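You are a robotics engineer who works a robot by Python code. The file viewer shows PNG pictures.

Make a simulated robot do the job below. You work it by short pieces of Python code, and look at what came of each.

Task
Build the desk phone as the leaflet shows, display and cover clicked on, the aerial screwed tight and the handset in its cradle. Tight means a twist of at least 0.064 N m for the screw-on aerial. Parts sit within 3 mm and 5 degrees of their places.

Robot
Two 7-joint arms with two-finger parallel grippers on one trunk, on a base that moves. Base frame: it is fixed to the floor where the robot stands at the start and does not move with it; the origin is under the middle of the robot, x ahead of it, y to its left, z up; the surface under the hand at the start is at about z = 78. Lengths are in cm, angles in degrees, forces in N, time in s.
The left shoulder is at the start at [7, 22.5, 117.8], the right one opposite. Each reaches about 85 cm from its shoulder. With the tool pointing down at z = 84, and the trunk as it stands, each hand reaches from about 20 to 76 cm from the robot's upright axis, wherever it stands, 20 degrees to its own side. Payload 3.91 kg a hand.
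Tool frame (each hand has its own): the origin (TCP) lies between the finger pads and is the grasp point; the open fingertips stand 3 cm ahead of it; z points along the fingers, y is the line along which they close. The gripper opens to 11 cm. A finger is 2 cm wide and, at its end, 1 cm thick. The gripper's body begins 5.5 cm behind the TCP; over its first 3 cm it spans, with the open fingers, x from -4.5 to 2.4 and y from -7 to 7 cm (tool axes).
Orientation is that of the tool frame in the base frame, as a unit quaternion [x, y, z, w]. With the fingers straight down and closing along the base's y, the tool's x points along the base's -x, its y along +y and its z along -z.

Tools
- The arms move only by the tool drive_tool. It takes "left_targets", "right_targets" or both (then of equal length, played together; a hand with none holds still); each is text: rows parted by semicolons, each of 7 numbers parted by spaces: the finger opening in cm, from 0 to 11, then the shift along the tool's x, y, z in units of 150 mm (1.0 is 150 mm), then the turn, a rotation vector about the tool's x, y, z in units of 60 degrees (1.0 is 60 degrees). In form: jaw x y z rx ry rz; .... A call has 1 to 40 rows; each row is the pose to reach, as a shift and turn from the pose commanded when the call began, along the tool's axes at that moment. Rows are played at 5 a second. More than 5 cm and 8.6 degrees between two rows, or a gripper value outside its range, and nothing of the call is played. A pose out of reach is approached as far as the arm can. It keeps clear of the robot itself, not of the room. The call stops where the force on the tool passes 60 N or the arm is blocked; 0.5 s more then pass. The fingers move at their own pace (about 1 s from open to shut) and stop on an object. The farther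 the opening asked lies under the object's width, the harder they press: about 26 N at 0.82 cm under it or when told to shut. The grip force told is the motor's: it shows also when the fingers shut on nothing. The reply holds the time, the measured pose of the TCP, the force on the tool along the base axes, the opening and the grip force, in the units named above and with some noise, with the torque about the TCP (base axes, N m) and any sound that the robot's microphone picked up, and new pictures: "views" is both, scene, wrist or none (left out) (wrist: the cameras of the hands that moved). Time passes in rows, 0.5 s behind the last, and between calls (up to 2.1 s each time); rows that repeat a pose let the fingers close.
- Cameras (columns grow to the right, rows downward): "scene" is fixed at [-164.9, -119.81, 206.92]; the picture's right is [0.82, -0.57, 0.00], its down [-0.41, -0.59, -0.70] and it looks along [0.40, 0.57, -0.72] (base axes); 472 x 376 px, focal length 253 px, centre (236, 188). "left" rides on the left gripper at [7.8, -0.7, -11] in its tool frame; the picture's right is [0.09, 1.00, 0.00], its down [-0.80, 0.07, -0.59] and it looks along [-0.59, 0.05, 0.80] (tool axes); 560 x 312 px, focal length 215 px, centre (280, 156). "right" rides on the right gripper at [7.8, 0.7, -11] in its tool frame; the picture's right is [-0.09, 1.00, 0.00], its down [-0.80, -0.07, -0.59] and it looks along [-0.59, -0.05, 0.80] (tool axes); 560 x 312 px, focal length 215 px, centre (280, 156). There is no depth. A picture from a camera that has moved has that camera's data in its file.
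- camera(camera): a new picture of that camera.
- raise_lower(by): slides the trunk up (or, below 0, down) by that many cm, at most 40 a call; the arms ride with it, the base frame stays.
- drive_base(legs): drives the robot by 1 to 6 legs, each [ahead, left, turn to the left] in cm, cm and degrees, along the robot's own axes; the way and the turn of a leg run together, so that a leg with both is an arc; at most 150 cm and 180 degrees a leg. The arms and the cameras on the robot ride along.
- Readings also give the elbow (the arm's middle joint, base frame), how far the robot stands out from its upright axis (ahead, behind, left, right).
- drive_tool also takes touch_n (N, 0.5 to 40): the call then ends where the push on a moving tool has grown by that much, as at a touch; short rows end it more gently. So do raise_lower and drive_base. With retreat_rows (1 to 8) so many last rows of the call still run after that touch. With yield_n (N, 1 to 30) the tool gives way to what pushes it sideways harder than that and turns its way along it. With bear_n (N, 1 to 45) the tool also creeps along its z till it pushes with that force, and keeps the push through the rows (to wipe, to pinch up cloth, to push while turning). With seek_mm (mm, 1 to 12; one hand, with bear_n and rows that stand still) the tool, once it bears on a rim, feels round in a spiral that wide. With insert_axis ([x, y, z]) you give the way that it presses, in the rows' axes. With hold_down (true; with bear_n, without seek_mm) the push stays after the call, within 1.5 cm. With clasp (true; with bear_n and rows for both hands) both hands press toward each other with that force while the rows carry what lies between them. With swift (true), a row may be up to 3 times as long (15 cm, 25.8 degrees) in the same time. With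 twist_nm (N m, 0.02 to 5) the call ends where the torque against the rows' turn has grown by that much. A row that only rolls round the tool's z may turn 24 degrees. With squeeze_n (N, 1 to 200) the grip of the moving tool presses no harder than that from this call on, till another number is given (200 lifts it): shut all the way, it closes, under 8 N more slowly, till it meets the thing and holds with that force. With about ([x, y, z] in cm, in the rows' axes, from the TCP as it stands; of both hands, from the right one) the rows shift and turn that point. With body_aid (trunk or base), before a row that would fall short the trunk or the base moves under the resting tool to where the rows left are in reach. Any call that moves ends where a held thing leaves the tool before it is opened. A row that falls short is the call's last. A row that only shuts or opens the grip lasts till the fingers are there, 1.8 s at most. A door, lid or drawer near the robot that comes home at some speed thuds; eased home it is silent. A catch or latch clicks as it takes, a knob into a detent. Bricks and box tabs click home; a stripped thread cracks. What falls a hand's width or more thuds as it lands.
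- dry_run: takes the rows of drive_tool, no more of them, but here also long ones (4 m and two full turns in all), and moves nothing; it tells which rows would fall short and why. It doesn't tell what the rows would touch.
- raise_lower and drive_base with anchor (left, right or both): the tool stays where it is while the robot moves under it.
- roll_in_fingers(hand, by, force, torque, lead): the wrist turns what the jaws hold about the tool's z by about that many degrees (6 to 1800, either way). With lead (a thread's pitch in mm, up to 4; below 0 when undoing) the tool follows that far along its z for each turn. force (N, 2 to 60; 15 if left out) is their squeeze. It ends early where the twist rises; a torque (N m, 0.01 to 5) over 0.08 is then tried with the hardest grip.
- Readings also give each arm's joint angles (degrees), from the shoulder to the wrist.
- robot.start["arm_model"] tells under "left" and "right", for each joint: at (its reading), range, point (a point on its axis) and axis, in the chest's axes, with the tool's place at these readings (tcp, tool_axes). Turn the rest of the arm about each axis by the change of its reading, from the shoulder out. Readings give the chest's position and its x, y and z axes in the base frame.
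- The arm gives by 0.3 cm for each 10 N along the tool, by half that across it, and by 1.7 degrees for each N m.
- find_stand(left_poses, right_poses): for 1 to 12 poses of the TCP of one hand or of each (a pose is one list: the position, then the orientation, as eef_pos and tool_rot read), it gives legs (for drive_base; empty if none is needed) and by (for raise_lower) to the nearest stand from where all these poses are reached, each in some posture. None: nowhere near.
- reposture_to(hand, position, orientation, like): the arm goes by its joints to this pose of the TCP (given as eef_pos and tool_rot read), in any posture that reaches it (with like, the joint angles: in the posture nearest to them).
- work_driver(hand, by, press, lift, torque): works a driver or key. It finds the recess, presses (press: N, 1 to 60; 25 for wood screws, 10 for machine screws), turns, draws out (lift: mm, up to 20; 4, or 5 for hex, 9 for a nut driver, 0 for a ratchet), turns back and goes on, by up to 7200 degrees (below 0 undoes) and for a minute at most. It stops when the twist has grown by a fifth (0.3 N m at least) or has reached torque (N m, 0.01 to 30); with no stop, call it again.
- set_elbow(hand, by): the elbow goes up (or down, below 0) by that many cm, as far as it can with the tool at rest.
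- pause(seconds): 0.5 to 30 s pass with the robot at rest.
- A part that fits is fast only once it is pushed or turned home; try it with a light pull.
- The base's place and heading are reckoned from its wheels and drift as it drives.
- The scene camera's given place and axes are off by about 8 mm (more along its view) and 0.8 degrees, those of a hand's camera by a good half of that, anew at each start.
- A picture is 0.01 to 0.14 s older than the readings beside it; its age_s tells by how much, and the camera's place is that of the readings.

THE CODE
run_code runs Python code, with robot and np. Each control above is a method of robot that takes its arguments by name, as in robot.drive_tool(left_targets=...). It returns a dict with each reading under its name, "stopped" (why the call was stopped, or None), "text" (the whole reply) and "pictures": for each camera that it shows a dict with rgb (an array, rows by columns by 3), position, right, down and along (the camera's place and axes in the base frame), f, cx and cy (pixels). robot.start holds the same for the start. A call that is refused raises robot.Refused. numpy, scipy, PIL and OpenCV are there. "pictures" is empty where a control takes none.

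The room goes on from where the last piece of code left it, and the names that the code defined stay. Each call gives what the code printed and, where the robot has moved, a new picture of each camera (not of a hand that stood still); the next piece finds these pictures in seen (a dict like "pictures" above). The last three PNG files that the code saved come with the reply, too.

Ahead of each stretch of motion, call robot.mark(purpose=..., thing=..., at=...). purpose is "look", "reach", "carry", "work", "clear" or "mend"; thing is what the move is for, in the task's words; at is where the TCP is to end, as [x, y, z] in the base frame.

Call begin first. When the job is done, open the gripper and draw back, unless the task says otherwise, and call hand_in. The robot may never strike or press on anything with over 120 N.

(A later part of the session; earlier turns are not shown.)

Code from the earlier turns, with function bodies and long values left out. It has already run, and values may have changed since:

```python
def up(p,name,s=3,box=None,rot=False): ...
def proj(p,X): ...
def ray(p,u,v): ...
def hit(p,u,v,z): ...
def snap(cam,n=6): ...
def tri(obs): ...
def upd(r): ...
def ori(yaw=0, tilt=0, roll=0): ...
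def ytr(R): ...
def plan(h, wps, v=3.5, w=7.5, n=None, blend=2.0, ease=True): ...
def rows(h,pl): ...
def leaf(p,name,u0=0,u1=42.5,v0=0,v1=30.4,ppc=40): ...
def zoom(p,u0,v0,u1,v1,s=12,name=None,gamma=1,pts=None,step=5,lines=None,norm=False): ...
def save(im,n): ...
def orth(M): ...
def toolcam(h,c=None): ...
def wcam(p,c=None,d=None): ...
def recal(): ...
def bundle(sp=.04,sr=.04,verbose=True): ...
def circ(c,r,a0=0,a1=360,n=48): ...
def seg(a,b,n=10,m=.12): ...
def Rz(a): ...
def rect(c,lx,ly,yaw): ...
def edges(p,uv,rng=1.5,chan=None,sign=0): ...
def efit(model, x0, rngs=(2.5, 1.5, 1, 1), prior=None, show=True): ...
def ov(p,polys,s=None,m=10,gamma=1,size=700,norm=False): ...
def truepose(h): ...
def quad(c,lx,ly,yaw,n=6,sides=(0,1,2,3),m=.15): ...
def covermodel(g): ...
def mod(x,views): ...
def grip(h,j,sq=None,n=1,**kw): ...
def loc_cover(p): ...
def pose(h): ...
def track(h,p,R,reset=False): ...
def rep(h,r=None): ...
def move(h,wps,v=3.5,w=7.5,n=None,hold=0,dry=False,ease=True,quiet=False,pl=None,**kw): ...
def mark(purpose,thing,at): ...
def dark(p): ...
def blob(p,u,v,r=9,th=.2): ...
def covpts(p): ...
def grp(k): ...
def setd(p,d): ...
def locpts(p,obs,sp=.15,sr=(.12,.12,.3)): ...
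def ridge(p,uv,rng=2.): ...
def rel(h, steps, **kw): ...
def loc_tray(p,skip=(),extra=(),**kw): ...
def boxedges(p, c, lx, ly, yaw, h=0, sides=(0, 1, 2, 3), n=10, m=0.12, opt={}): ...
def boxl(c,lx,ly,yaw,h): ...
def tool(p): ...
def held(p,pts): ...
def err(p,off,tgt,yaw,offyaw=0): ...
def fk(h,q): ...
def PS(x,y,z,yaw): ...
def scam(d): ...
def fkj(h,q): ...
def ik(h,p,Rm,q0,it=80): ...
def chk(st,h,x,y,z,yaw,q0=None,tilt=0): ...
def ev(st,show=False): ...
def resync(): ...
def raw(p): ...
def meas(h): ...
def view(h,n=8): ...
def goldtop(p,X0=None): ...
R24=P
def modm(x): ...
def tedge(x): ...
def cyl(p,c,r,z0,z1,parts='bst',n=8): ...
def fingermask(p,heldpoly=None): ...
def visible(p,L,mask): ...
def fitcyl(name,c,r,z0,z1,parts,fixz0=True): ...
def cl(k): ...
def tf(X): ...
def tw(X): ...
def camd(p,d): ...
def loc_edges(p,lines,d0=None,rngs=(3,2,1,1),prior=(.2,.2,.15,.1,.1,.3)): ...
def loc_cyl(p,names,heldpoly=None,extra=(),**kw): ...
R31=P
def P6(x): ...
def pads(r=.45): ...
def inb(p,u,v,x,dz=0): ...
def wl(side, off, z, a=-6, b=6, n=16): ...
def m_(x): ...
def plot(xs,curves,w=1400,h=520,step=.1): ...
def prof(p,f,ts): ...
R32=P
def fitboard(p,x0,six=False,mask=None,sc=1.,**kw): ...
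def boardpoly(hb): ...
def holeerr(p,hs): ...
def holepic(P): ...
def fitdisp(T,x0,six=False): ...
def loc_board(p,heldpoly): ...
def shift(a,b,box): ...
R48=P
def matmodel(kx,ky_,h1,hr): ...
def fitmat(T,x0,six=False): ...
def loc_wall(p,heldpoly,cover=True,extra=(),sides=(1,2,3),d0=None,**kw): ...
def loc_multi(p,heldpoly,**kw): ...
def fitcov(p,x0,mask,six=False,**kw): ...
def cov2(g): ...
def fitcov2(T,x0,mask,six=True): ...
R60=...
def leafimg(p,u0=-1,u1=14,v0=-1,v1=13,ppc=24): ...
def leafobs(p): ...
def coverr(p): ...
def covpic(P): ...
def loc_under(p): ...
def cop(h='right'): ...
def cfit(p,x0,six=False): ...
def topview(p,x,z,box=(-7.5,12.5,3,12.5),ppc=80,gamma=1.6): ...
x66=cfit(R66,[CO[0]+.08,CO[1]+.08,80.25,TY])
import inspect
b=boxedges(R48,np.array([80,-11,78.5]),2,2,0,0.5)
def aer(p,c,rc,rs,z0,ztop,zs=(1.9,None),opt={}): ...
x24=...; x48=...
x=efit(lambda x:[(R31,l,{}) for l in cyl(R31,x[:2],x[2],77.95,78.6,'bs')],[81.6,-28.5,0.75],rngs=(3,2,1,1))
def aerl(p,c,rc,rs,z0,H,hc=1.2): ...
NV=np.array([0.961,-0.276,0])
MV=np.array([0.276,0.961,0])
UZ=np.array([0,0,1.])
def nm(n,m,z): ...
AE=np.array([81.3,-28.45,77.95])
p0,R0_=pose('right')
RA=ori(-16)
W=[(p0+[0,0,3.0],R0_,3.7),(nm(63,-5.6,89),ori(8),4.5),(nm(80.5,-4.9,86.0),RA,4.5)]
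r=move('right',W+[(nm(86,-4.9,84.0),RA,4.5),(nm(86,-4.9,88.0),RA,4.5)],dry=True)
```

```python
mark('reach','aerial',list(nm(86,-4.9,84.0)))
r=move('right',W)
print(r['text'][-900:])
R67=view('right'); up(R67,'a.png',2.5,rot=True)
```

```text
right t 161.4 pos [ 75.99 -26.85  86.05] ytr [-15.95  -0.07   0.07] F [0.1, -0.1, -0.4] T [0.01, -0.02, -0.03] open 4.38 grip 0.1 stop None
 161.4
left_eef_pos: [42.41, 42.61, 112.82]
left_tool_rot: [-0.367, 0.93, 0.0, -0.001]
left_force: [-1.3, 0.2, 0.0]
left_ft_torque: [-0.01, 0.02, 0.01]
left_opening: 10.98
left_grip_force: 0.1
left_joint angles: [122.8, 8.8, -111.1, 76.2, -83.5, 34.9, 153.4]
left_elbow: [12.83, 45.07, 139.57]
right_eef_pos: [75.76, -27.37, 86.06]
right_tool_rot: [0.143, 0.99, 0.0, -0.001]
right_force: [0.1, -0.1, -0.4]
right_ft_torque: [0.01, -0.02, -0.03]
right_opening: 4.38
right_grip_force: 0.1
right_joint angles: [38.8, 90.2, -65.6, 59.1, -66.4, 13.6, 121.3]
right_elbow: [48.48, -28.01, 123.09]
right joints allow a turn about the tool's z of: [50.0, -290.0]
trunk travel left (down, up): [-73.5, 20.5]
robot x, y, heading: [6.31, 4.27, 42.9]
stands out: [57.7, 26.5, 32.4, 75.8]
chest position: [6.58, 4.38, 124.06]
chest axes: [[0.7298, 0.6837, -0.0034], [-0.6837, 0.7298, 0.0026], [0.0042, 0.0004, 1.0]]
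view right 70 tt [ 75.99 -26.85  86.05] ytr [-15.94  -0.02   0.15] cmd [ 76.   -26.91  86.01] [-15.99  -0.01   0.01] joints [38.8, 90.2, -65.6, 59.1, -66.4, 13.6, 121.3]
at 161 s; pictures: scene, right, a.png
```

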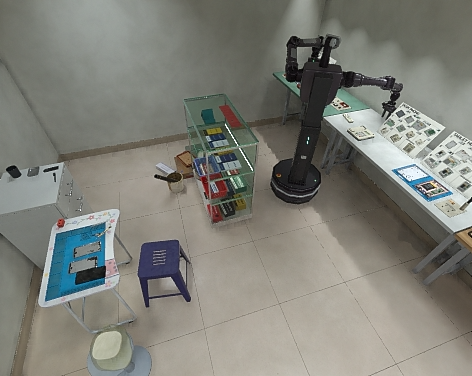

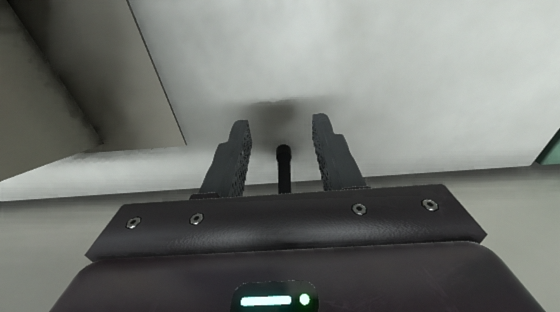

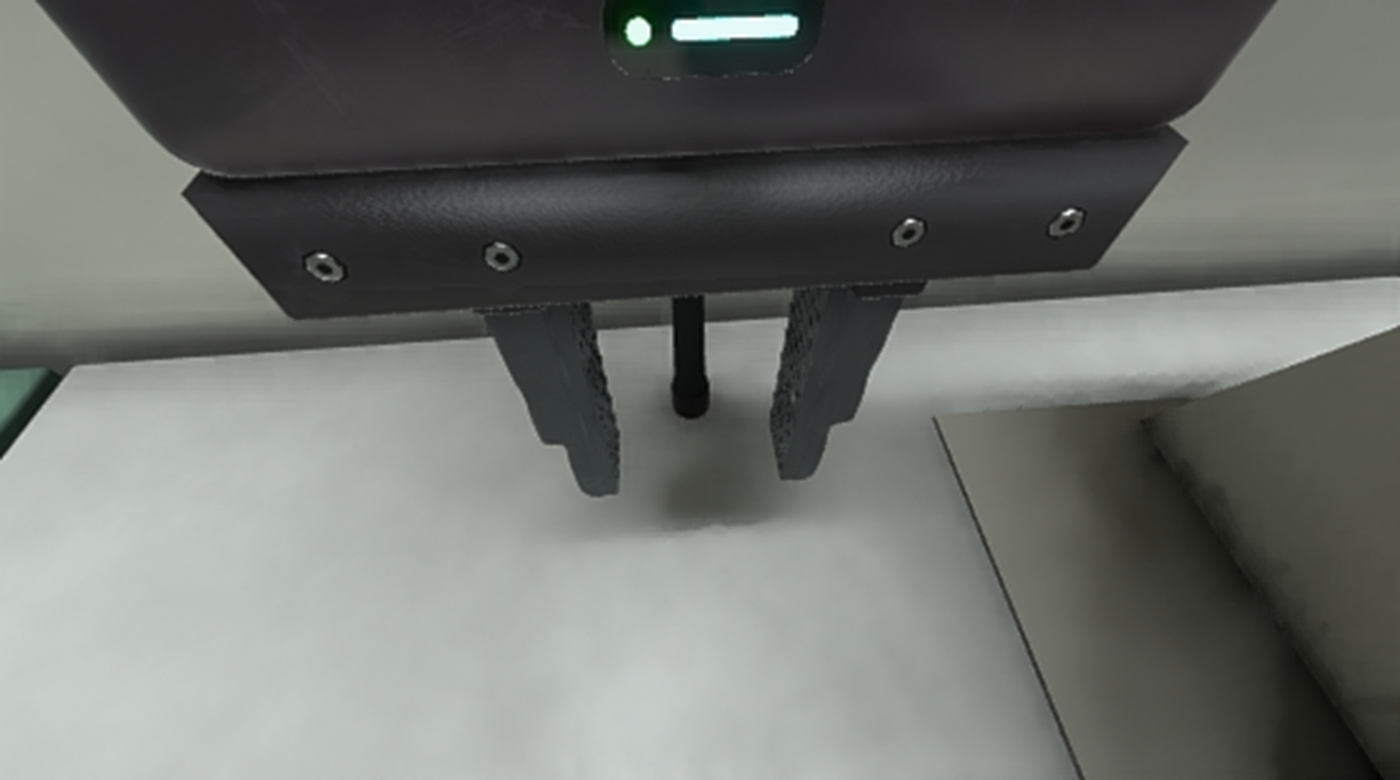

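```python
def aer2(p,c,rc,r1,r2,z0,zs=(2.0,3.0,4.0)):
    M=[(p,l,{}) for l in cyl(p,c,rc,z0,z0+1.1,'bs')]
    M+=[(p,l,{}) for l in cyl(p,c,r1,z0+zs[0],z0+zs[1],'s')]
    M+=[(p,l,{}) for l in cyl(p,c,r2,z0+zs[1],z0+zs[2],'s')]
    return M
x67=efit(lambda x:aer2(R67,x[:2],x[2],x[3],x[4],77.95,(2.2,3.6,5.0)),[81.3,-28.45,0.76,0.58,0.55],rngs=(4,2.5,1.5,1,1))
print(np.r_[x67[:2],0]@NV,np.r_[x67[:2],0]@MV)
save(ov(R67,aerl(R67,x67[:2],x67[2],x67[4],77.95,5),size=800,gamma=0.5),'a.png')
import cv2
from scipy.ndimage import map_coordinates,gaussian_filter
def wallimg(p,n,ms,zs):
    Mm,Zz=np.meshgrid(ms,zs)
    P=n*NV+Mm[...,None]*MV+Zz[...,None]*UZ
    uv=proj(p,P.reshape(-1,3)).reshape(*Mm.shape,2)
    g=np.asarray(p['rgb'],float).mean(2)
    return map_coordinates(g,[uv[...,1],uv[...,0]],order=1,cval=0)
ms=np.arange(50,-40,-0.1);zs=np.arange(100,74,-0.1)
ims=[wallimg(p,92,ms,zs) for p in (R67,R48,R31,R32)]
from PIL import Image
out=np.vstack([np.clip(128+(gaussian_filter(i,2)-gaussian_filter(i,15))*30,0,255) for i in ims]).astype(np.uint8)
Image.fromarray(out).save('b.png')
```

```text
fit [81.211, -28.514, 0.776, 0.595, 0.568] rms 0.13 n 32
85.91337565562922 -4.987494804778218
at 161 s; pictures: a.png, b.png
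```

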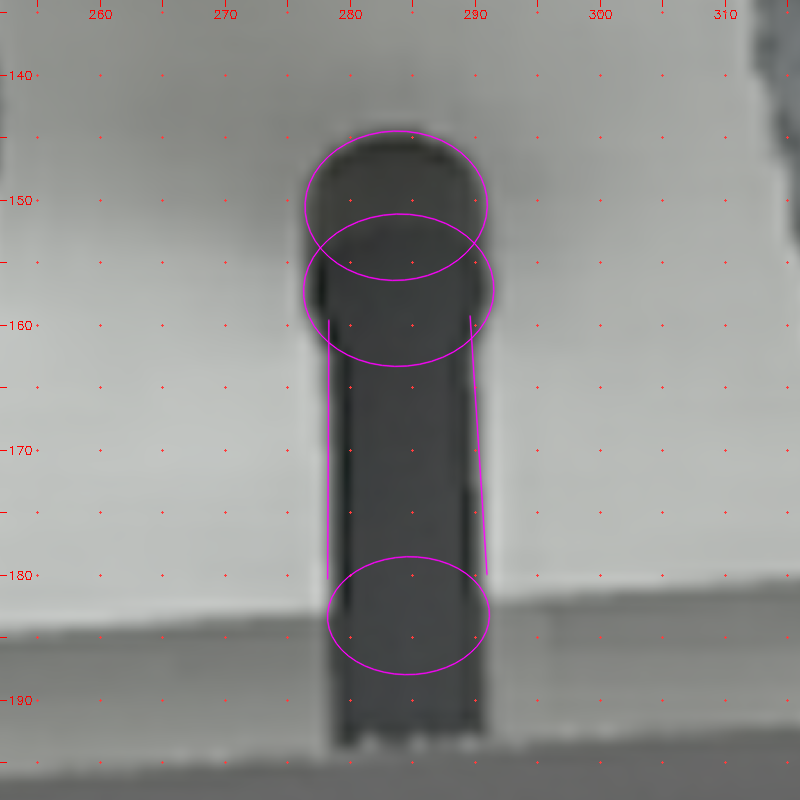

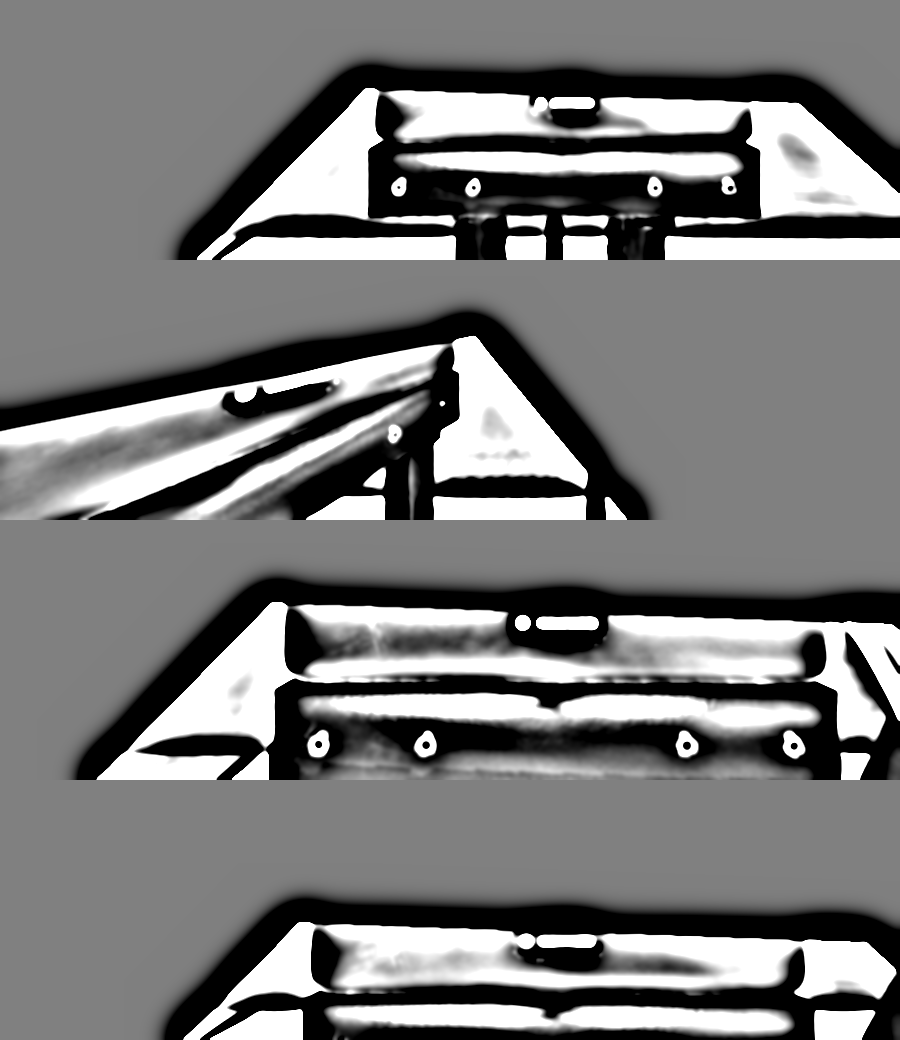

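```python
GA=np.array([x67[0],x67[1],83.3])
mark('reach','aerial',list(GA))
r=move('right',[(GA,RA,3.0)],v=1.0,touch_n=4)
R68=view('right')
x68=efit(lambda x:aer2(R68,x[:2],x[2],x[3],x[4],77.95,(2.6,4.2,6.0)),list(x67),rngs=(4,2.5,1.5,1,1))
d=np.r_[x68[:2],0]-R68['tt']; print('ahead',d@NV,'left',d@MV)
save(ov(R68,aerl(R68,x68[:2],x68[2],x68[4],77.95,8.3),size=800,gamma=0.5,m=40),'a.png')
```

```text
right t 164.5 pos [ 81.45 -28.56  83.35] ytr [-15.96  -0.02   0.11] F [-0.6, -1.1, -0.4] T [0.02, -0.02, 0.03] open 3.1 grip 0.0 stop None
view right 71 tt [ 81.45 -28.56  83.35] ytr [-15.95  -0.03   0.11] cmd [ 81.25 -28.52  83.31] [-15.99  -0.     0.02] joints [64.6, 63.8, -108.7, 13.1, -65.2, 36.6, 109.1]
fit [81.262, -28.527, 0.761, 0.602, 0.559] rms 0.22 n 32
ahead -0.18635272079175527 left -0.01798731249784036
at 165 s; pictures: scene, right, a.png
```

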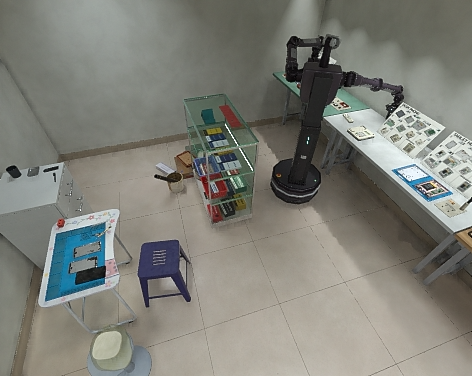

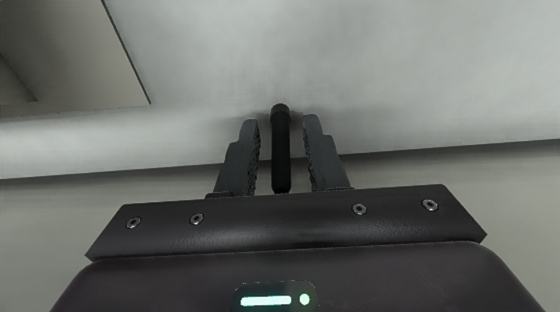

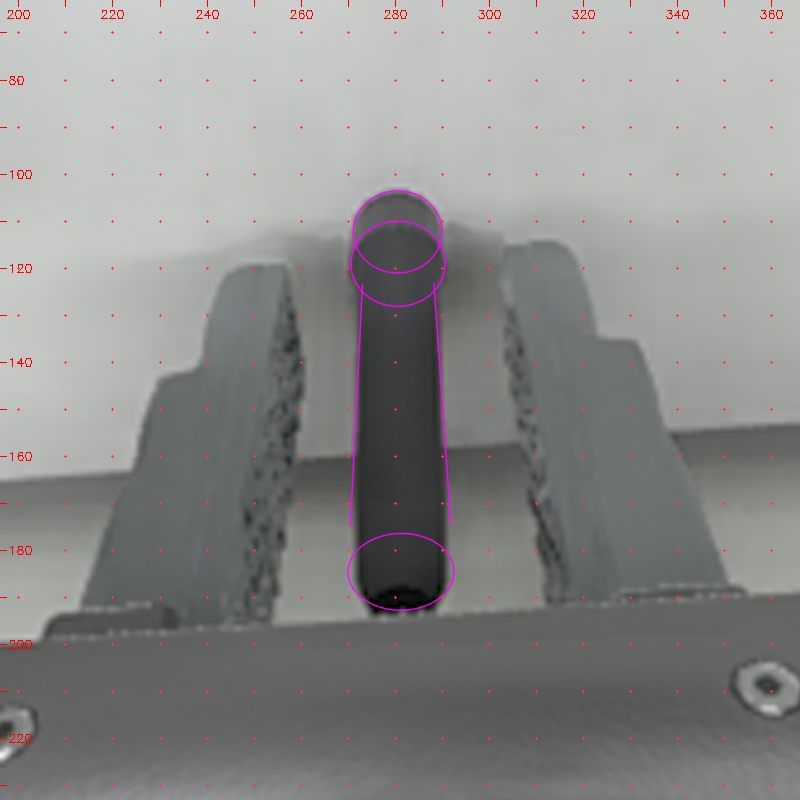

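```python
dd=-0.19*NV-0.02*MV
r=rel('right',[(dd[0],dd[1],0,0,2.0)],n=2)
R69=view('right')
x69=efit(lambda x:aer2(R69,x[:2],x[2],x[3],x[4],77.95,(2.6,4.2,6.0)),list(x68),rngs=(3,2,1.5,1,1))
d=np.r_[x69[:2],0]-R69['tt']; print('ahead',d@NV,'left',d@MV)
save(ov(R69,aerl(R69,x69[:2],x69[2],x69[4],77.95,8.3),size=800,gamma=0.5,m=40),'a.png')
```

```text
right t 165.9 pos [ 81.26 -28.49  83.31] ytr [-15.95  -0.24   0.08] F [0.1, 0.5, 0.2] T [-0.01, 0.0, 0.0] open 1.98 grip 0.1 stop None
view right 72 tt [ 81.26 -28.49  83.31] ytr [-15.93  -0.25   0.19] cmd [ 81.09 -28.49  83.31] [-15.99  -0.04   0.03] joints [66.7, 66.6, -110.0, 18.6, -64.0, 35.0, 111.5]
fit [81.18, -28.472, 0.757, 0.604, 0.556] rms 0.17 n 32
ahead -0.08124590796720038 left -0.0005785918884120171
at 166 s; pictures: scene, right, a.png
```

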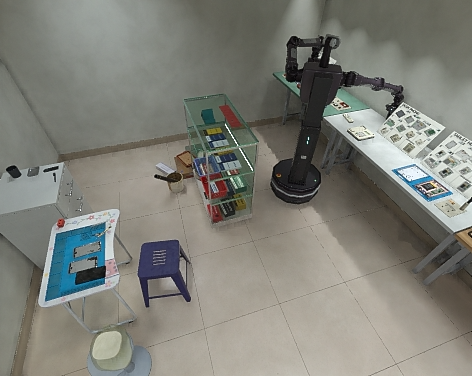

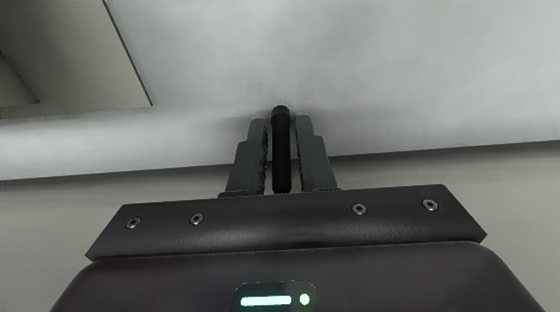

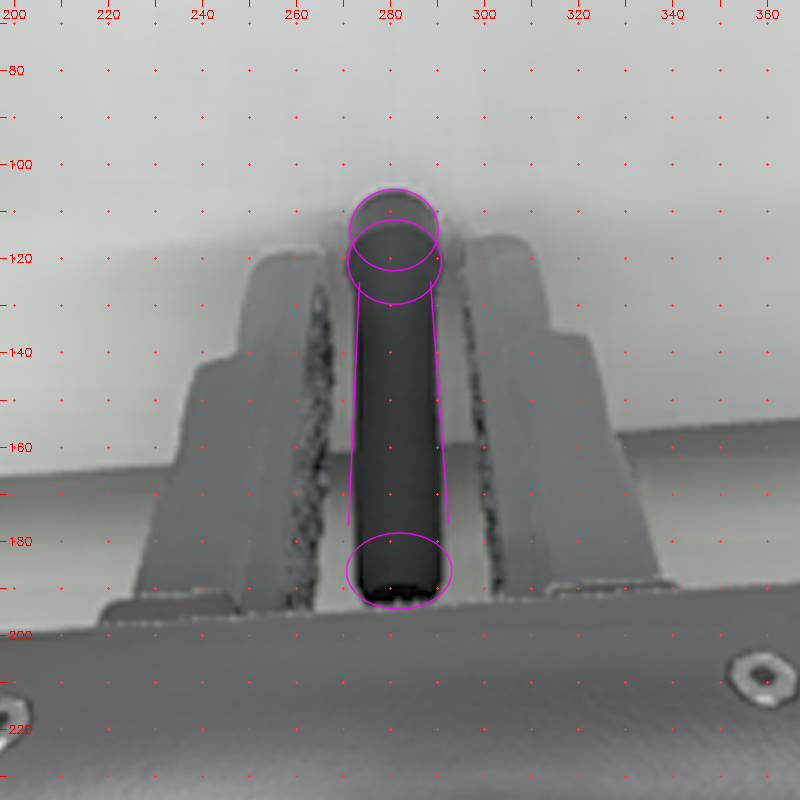

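```python
r=grip('right',0.0,15)
R70=view('right')
save(ov(R70,aerl(R70,x69[:2],x69[2],x69[4],77.95,8.3),size=800,gamma=0.5,m=40),'a.png')
```

```text
right t 167.3 pos [ 81.25 -28.46  83.29] ytr [-15.85  -0.28  -0.01] F [0.6, 0.8, 1.1] T [0.07, -0.03, -0.02] open 1.31 grip 14.2 stop None
   >> left_mean force: [0.05, 0.02, 0.13] | right_mean force: [-0.05, 0.14, 0.08]
view right 73 tt [ 81.25 -28.46  83.29] ytr [-15.85  -0.33   0.  ] cmd [ 81.09 -28.49  83.31] [-15.99  -0.04   0.03] joints [66.6, 66.2, -110.4, 18.0, -64.1, 35.4, 111.5]
at 167 s; pictures: scene, right, a.png
```

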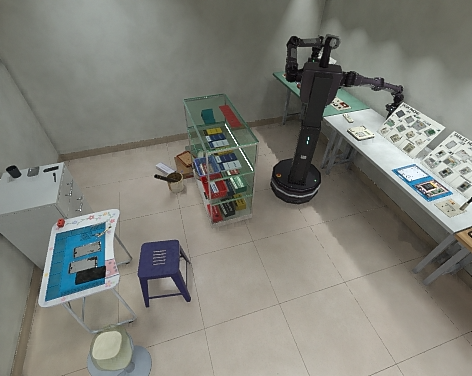

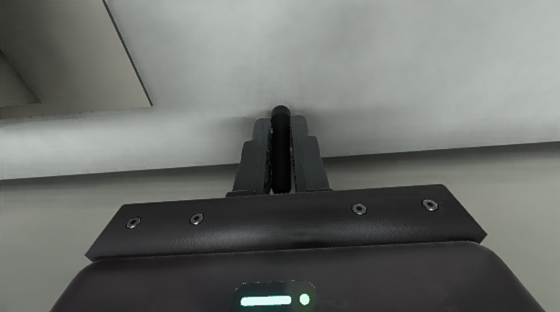

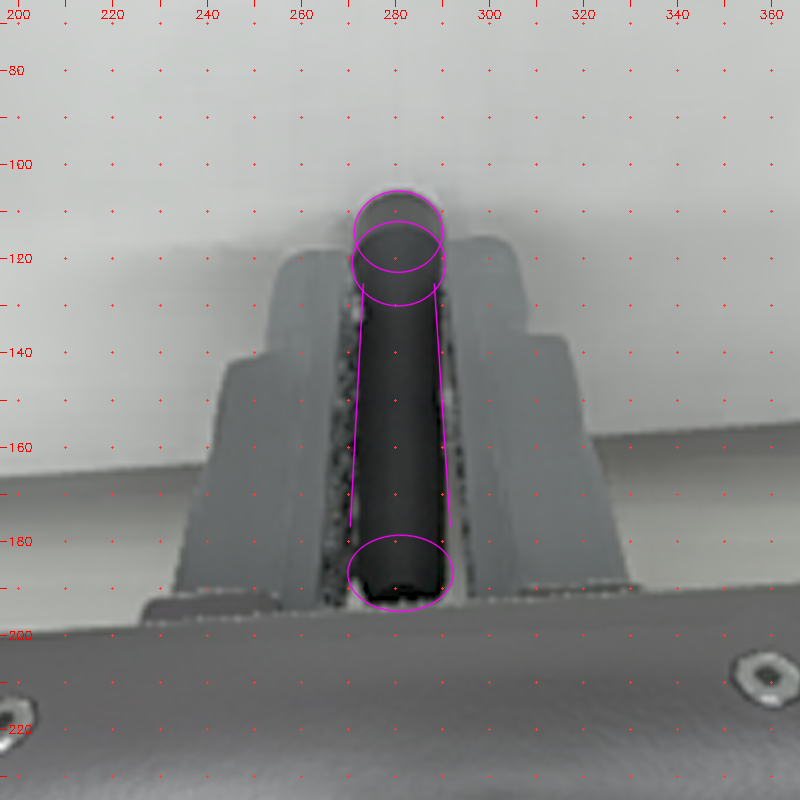

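```python
ST=np.array([47.5,-35.4,81.03])
HB=R70['tt'][2]-77.95; print(HB)
p0,_=pose('right')
RS=ori(90)
W=[(p0+[0,0,1.5]-0.3*NV,RA,0),(nm(79,-4.9,88.5),ori(-10),0),(nm(65,-6.5,89.5),ori(35),0),(ST+[0,0,HB+2.0],RS,0)]
move('right',W,dry=True)
mark('carry','aerial',[ST[0],ST[1],80.4+HB])
r=move('right',W)
R71=view('right'); up(R71,'a.png',2.5,rot=True)
print(r['text'][-420:])
```

```text
5.342778529104649
18 every row is in reach
right t 171.4 pos [ 47.46 -35.25  88.22] ytr [90.09 -0.05 -0.16] F [-0.7, -0.7, 0.6] T [0.0, 0.01, -0.06] open 1.31 grip 14.2 stop None
view right 74 tt [ 47.46 -35.25  88.22] ytr [90.04 -0.11 -0.16] cmd [ 47.49 -35.37  88.35] [90.02 -0.01 -0.03] joints [50.9, 139.4, -109.9, 115.0, -36.4, 9.0, 18.1]
e: 14.2
right_joint angles: [50.9, 139.4, -109.9, 115.0, -36.4, 9.0, 18.1]
right_elbow: [28.47, -34.23, 137.08]
right joints allow a turn about the tool's z of: [160.0, -210.0]
trunk travel left (down, up): [-73.5, 20.5]
robot x, y, heading: [6.31, 4.27, 42.9]
stands out: [57.8, 26.5, 32.2, 64.8]
chest position: [6.37, 4.25, 123.93]
chest axes: [[0.7297, 0.6838, -0.0022], [-0.6838, 0.7297, 0.0021], [0.003, 0.0, 1.0]]
at 171 s; pictures: scene, right, a.png
```

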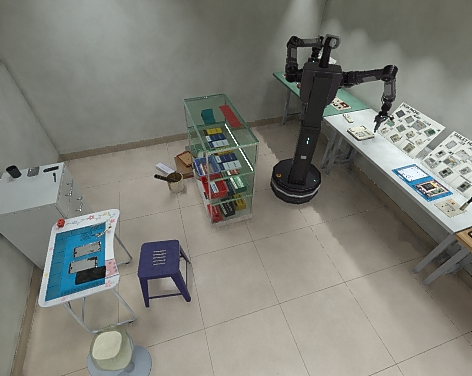

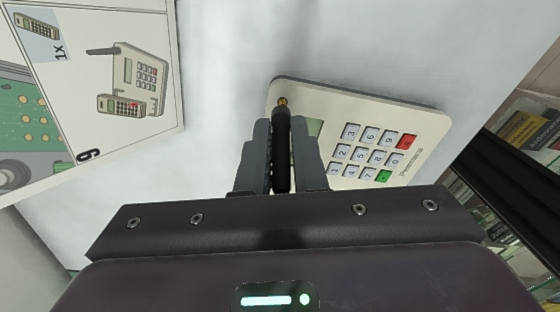

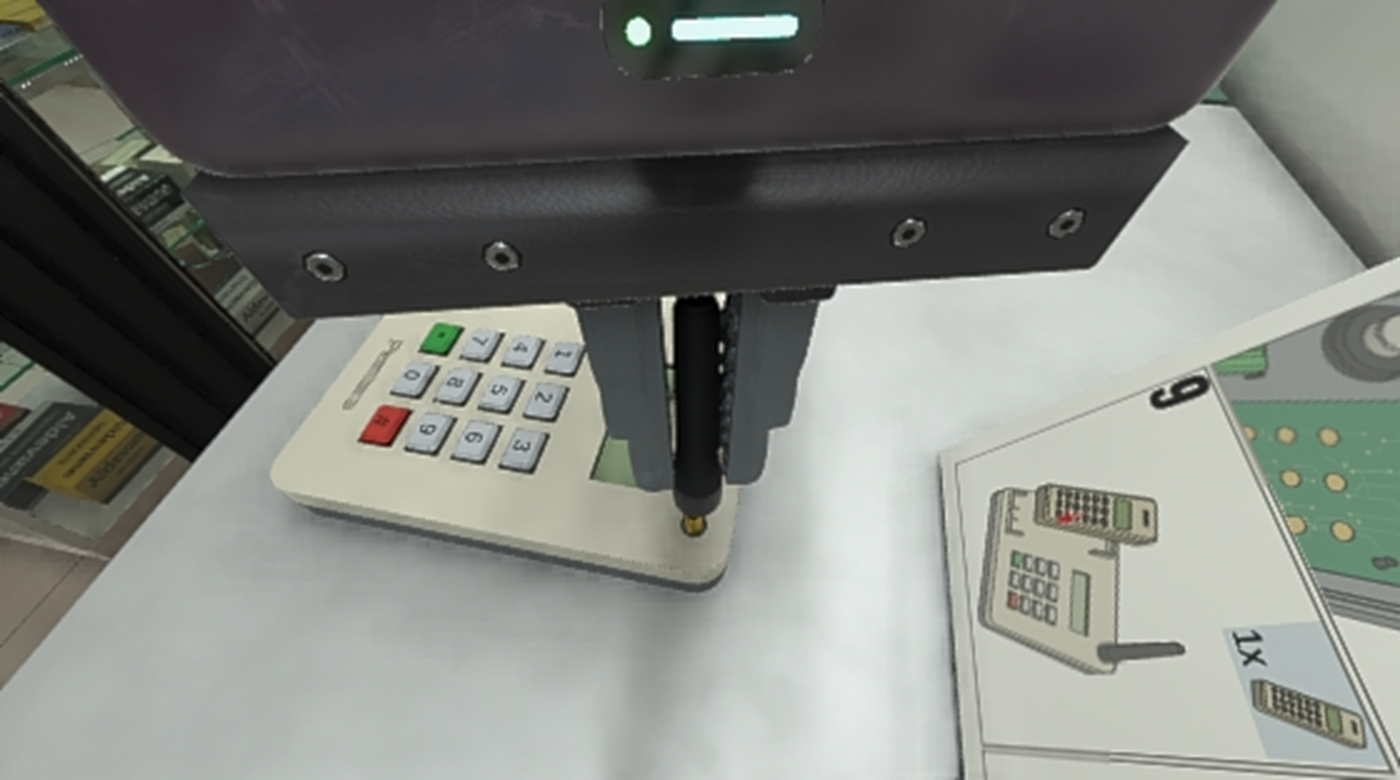

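```python
zb=R71['tt'][2]-HB
xa=efit(lambda x:[(R71,l,{}) for l in cyl(R71,x[:2],0.757,zb,zb+0.8,'bs')],list(R71['tt'][:2]),rngs=(2,1.5,1,1))
print('aerial',xa, xa-R71['tt'][:2])
x71=cfit(R71,x66); print(x71)
sc=np.array(x71[:3])+Rz(x71[3]).apply([10.23,-4.11,0]); print('stud by cover',sc)
xh=efit(lambda x:[(R71,l,{}) for l in cyl(R71,x[:2],x[2],80.27,80.3,'b')],[sc[0],sc[1],0.47],rngs=(2,1.5,1,1))
L=[circ((xa[0],xa[1],zb),0.757),circ((sc[0],sc[1],81.03),0.286),circ((sc[0],sc[1],x71[2]),0.47)]
save(ov(R71,L,size=800,gamma=0.7,m=8),'a.png')
zoom(R71,265,88,300,123,22,'b.png',gamma=0.7)
zoom(R70,265,88,300,123,22,'c.png',gamma=0.7)
```

```text
fit [47.465, -35.334] rms 0.23 n 15
aerial [ 47.46 -35.33] [ 0.01 -0.09]
fit [38.683, -28.404, 80.276, -16.431] rms 0.28 n 164
[ 38.68 -28.4   80.28 -16.43]
stud by cover [ 47.33 -35.24  80.28]
fit [47.336, -35.233, 0.483] rms 0.03 n 8
at 171 s; pictures: a.png, b.png, c.png
```

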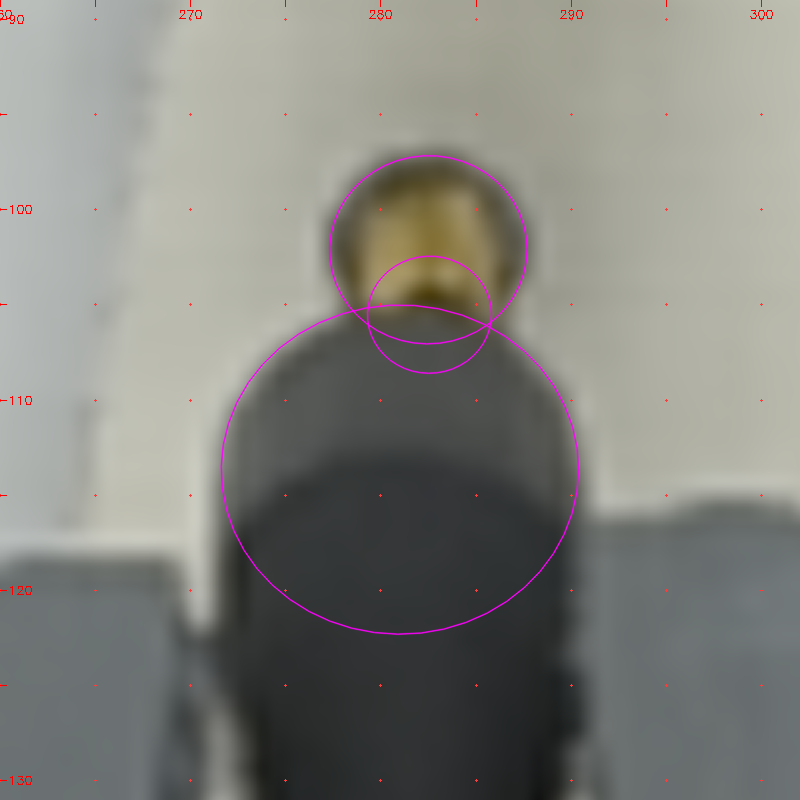

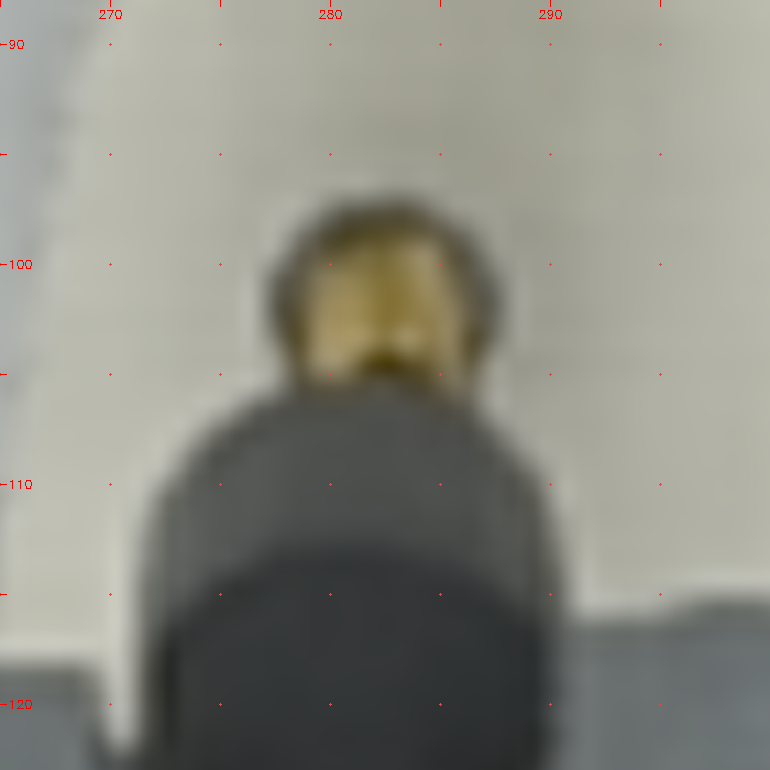

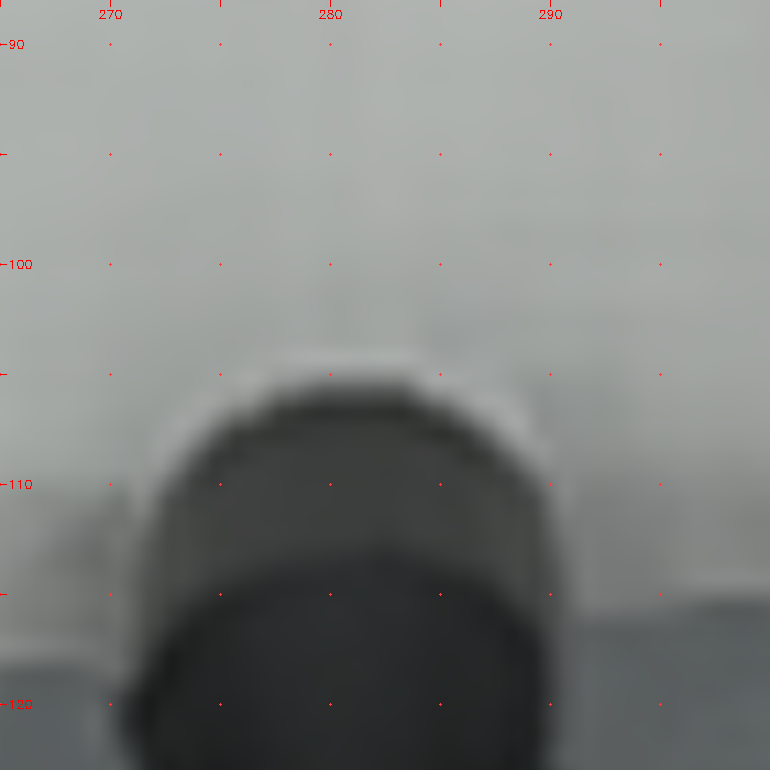

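```python
AOFF=np.array([-0.065,-0.005])  # ahead,left in hand
def aerr(p,x0):
    x=cfit(p,x0)
    sc=np.array(x[:3])+Rz(x[3]).apply([10.23,-4.11,0])
    # collar base centre rides with tool
    b=p['tt']+p['Rt'].apply(BT)
    print('base',b.round(3),'stud',sc.round(3),'corr',(sc-b).round(3))
    return x,sc-b
BT=R71['Rt'].inv().apply(np.array([47.465,-35.31,zb])-R71['tt']); print(BT)
r=rel('right',[(-0.13,0.075,-1.55)],v=0.6)
R72=view('right'); x72,c72=aerr(R72,x71)
```

```text
[0.05 0.01 5.34]
right t 172.4 pos [ 47.23 -35.32  86.84] ytr [90.05 -0.03 -0.11] F [0.5, 0.2, -0.1] T [-0.01, 0.0, -0.04] open 1.31 grip 14.3 stop None
view right 75 tt [ 47.23 -35.32  86.84] ytr [90.04 -0.06 -0.05] cmd [ 47.34 -35.3   86.81] [90.02 -0.01 -0.04] joints [51.8, 137.5, -112.3, 114.0, -34.8, 7.8, 18.2]
fit [38.635, -28.516, 80.31, -16.407] rms 0.29 n 129
base [ 47.22 -35.38  81.5 ] stud [ 47.29 -35.35  80.31] corr [ 0.06  0.03 -1.19]
at 172 s; pictures: scene, right
```

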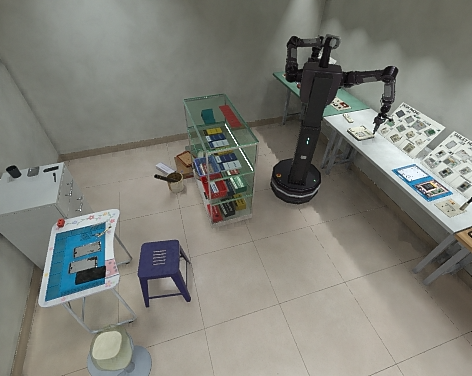

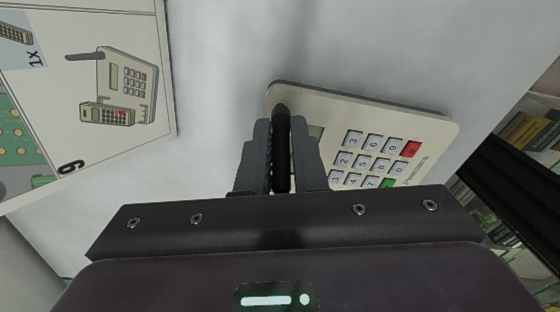

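```python
r=rel('right',[(0.05,0.025,-0.3),(0.05,0.025,-1.3)],v=0.12,touch_n=4,ease=False)
R73=view('right'); x73,c73=aerr(R73,x72)
def ft(n=12):
    F=[];T=[]
    for i in range(n):
        q=robot.camera(camera='right')
        if 'right_force' not in q: print(q.keys()); return
        F.append(q['right_force']);T.append(q['right_ft_torque'])
    print('F',np.mean(F,0).round(2),np.std(F,0).round(2),'T',np.mean(T,0).round(3).tolist(),np.std(T,0).round(3).tolist(),'t',q.get('time'))
    return np.mean(F,0),np.mean(T,0)
ft()
```

```text
right t 174.4 pos [ 47.29 -35.15  86.16] ytr [90.02 -0.04 -0.16] F [0.9, -0.1, -0.1] T [-0.01, -0.01, -0.01] open 1.31 grip 13.8 stop stopped in row 8 (right hand): the force on the tool changed by as much as was asked; the commanded pose now lies on the row's line, as far along as the tool got
   >> stopped in row 8 (right hand): the force on the tool changed by as much as was asked; the commanded pose now lies on the row's line, as far along as the tool got
view right 76 tt [ 47.29 -35.15  86.16] ytr [89.97 -0.08 -0.15] cmd [ 47.29 -35.15  86.16] [90.02 -0.03 -0.1 ] joints [52.3, 136.4, -113.4, 113.4, -34.0, 7.2, 18.3]
fit [38.665, -28.355, 80.308, -16.787] rms 0.35 n 117
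base [ 47.3  -35.22  80.81] stud [ 47.27 -35.24  80.31] corr [-0.02 -0.03 -0.51]
dict_keys(['stopped', 'text', 'taken', 'pictures'])
at 174 s; pictures: scene, right
```

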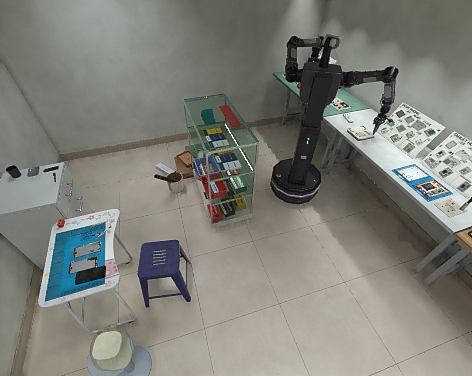

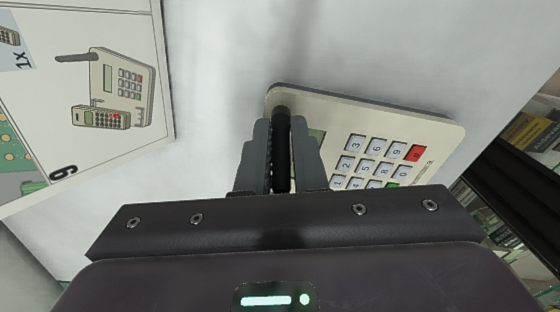

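```python
zoom(R73,255,90,310,200,8,'a.png',gamma=0.6)
zoom(R72,255,90,310,200,8,'b.png',gamma=0.6)
print(robot.camera(camera='right')['text'])
```

```text
taken
at 174 s; pictures: a.png, b.png
```

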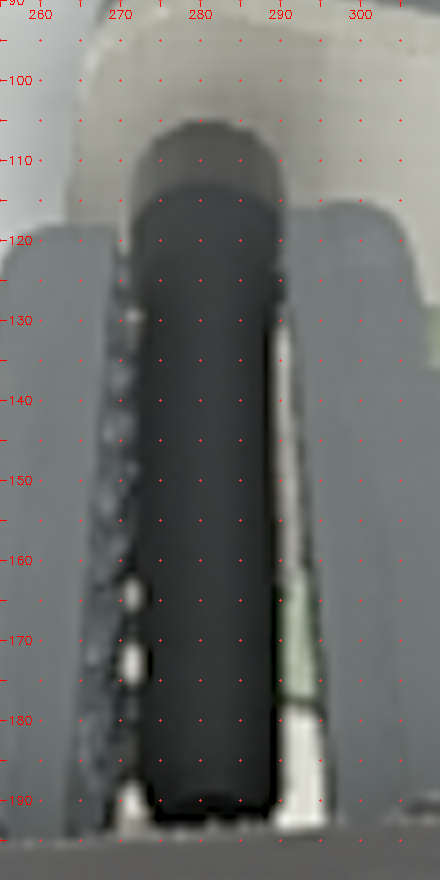

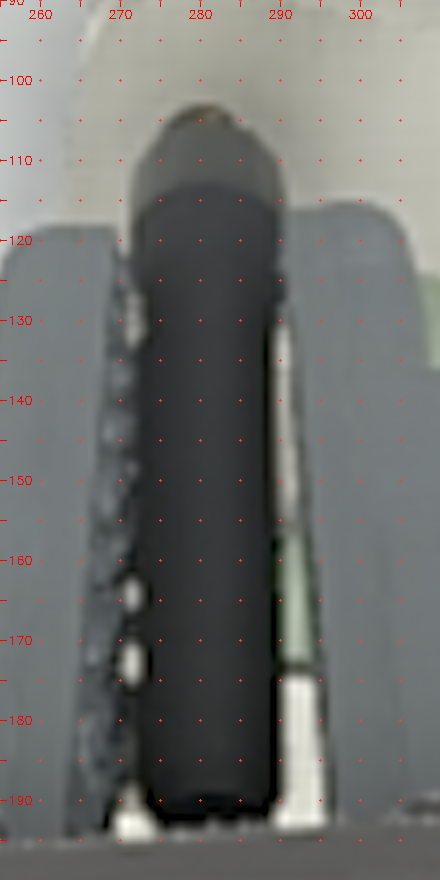

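```python
p0,R0_=pose('right')
mark('work','aerial',[p0[0],p0[1],85.7])
r=move('right',[(p0,R0_,0.0)],n=1,hold=3,bear_n=4)
R74=view('right'); x74,c74=aerr(R74,x73)
print(r['text'])
```

```text
right t 175.4 pos [ 47.29 -35.16  86.15] ytr [90.02  0.01 -0.2 ] F [0.3, 0.3, 5.5] T [0.04, 0.0, 0.02] open 1.31 grip 14.1 stop None
   >> left_mean force: [-0.09, 0.0, 0.08] | right_mean force: [0.3, 0.65, 3.68]
view right 77 tt [ 47.29 -35.16  86.15] ytr [89.97 -0.07 -0.16] cmd [ 47.29 -35.16  86.15] [90.02 -0.01 -0.15] joints [52.3, 136.3, -113.4, 113.2, -34.0, 7.3, 18.3]
fit [38.672, -28.367, 80.318, -16.848] rms 0.34 n 117
base [ 47.3  -35.22  80.81] stud [ 47.27 -35.27  80.32] corr [-0.03 -0.04 -0.49]
t: 175.4
left_eef_pos: [42.42, 42.61, 112.78]
left_tool_rot: [-0.367, 0.93, 0.0, -0.001]
left_force: [0.8, 0.0, 0.0]
left_mean force: [-0.09, 0.0, 0.08]
left_ft_torque: [0.0, -0.01, 0.0]
left_opening: 10.98
left_grip_force: 0.0
left_joint angles: [122.7, 8.2, -111.4, 75.5, -83.4, 35.2, 153.2]
left_elbow: [12.92, 44.62, 139.3]
right_eef_pos: [46.85, -35.44, 86.13]
right_tool_rot: [-0.705, 0.71, -0.001, 0.002]
right_force: [0.3, 0.3, 5.5]
right_mean force: [0.3, 0.65, 3.68]
right_ft_torque: [0.04, 0.0, 0.02]
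right_opening: 1.31
right_grip_force: 14.1
right_joint angles: [52.3, 136.3, -113.4, 113.2, -34.0, 7.3, 18.3]
right_elbow: [29.48, -34.88, 135.9]
right joints allow a turn about the tool's z of: [160.0, -210.0]
trunk travel left (down, up): [-73.5, 20.5]
robot x, y, heading: [6.31, 4.27, 42.9]
stands out: [57.8, 26.5, 32.2, 64.6]
chest position: [6.35, 4.49, 124.01]
chest axes: [[0.7297, 0.6837, -0.0023], [-0.6837, 0.7297, 0.0015], [0.0027, 0.0005, 1.0]]
at 175 s; pictures: scene
```

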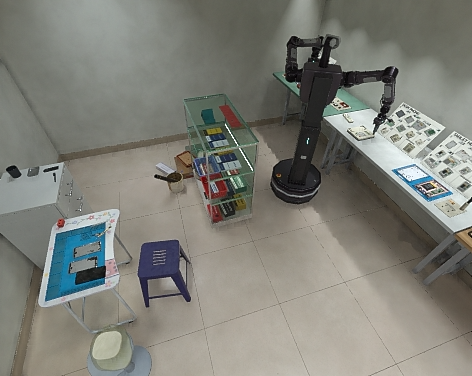

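```python
def rollrows(angs,jaw=0.0,dz=0): return '; '.join(f'{jaw} 0 0 {dz*a/angs[-1]/15:.5f} 0 0 {a/60:.5f}' for a in angs)
angs=[4,10,20,32,46,60,74,88,102,116,128,136,140]
r=upd(robot.drive_tool(right_targets=rollrows(angs),bear_n=4,twist_nm=0.08))
resync(); rep('right',r)
R75=view('right'); up(R75,'a.png',2.5,rot=True)
print(r['text'][:300])
```

```text
right t 178.3 pos [ 47.3  -35.25  86.12] ytr [-50.19  -0.02  -0.  ] F [0.9, -1.1, 1.7] T [-0.1, 0.08, 0.01] open 1.31 grip 13.6 stop None
view right 78 tt [ 47.3  -35.25  86.12] ytr [-50.18  -0.03  -0.  ] cmd [ 47.3  -35.25  86.12] [-50.19  -0.02  -0.  ] joints [76.0, 144.1, -114.2, 111.0, -55.6, -0.4, 148.0]
t: 178.3
left_eef_pos: [42.45, 42.58, 112.79]
left_tool_rot: [-0.367, 0.93, 0.0, -0.001]
left_force: [-0.5, 0.1, -0.4]
left_ft_torque: [0.01, 0.0, 0.02]
left_opening: 10.98
left_grip_force: 0.1
left_joint angles: [122.7, 8.2, -111.5, 75.4, -83.4, 35.3, 153.0]
left_elbow: [12.92, 44.62, 139.3]
right_
at 178 s; pictures: scene, right, a.png
```

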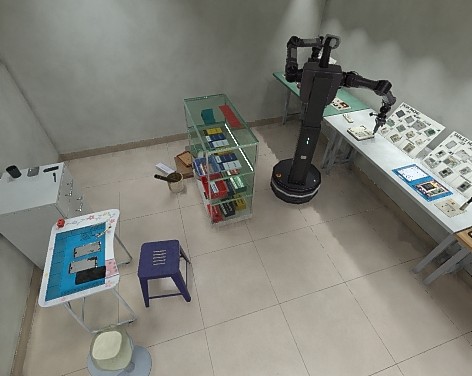

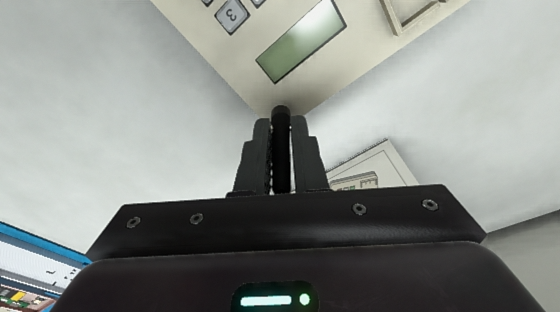

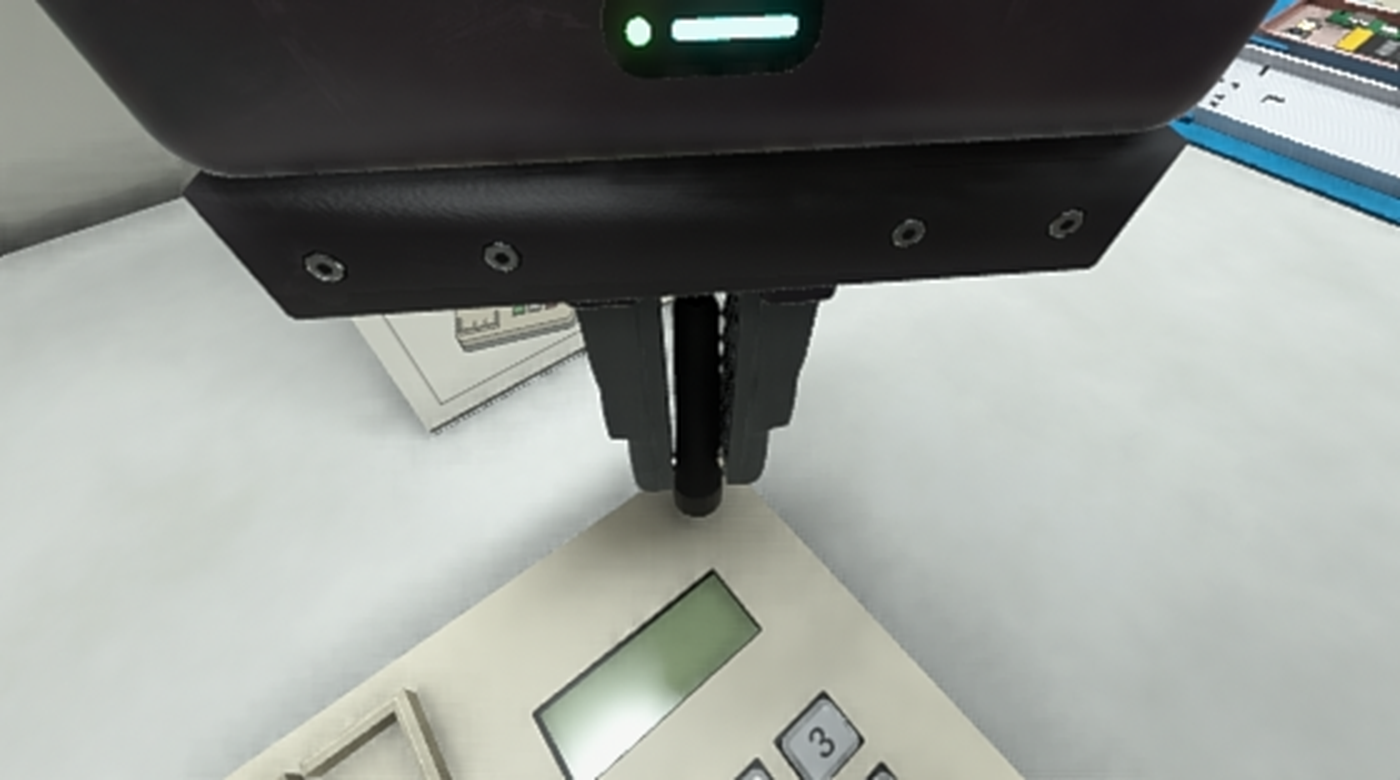

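```python
r=rel('right',[(0,0,0.15)],n=1,hold=3)
R76=view('right')
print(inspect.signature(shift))
print(shift(R75,R76,(250,20,345,90)), shift(R75,R76,(335,140,410,185)))
```

```text
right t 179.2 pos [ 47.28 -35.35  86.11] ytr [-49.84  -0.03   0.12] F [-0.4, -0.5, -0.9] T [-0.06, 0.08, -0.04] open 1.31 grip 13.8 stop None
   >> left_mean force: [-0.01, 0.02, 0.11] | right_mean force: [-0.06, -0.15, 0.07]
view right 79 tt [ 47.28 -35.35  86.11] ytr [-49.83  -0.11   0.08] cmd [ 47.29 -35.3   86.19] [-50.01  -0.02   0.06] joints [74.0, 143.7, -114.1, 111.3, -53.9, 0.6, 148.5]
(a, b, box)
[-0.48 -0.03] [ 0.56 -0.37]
at 179 s; pictures: scene
```

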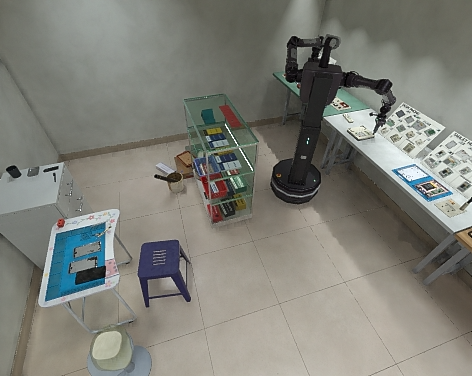

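```python
r=rel('right',[(0,0,0.15)],n=1,hold=4)
R77=view('right')
print(shift(R76,R77,(250,20,345,90)), shift(R76,R77,(335,140,410,185)))
```

```text
right t 180.3 pos [ 47.26 -35.26  86.18] ytr [-49.83  -0.     0.19] F [-0.8, 1.2, -3.2] T [-0.03, -0.01, -0.01] open 1.31 grip 13.9 stop None
   >> left_mean force: [0.13, 0.12, -0.13] | right_mean force: [-0.05, -0.07, -2.9]
view right 80 tt [ 47.26 -35.26  86.18] ytr [-49.81  -0.06   0.24] cmd [ 47.28 -35.29  86.29] [-49.95  -0.01   0.1 ] joints [72.9, 143.2, -114.4, 111.4, -52.6, 1.0, 148.9]
[-0.13  0.07] [-0.93 -0.2 ]
at 180 s; pictures: scene
```

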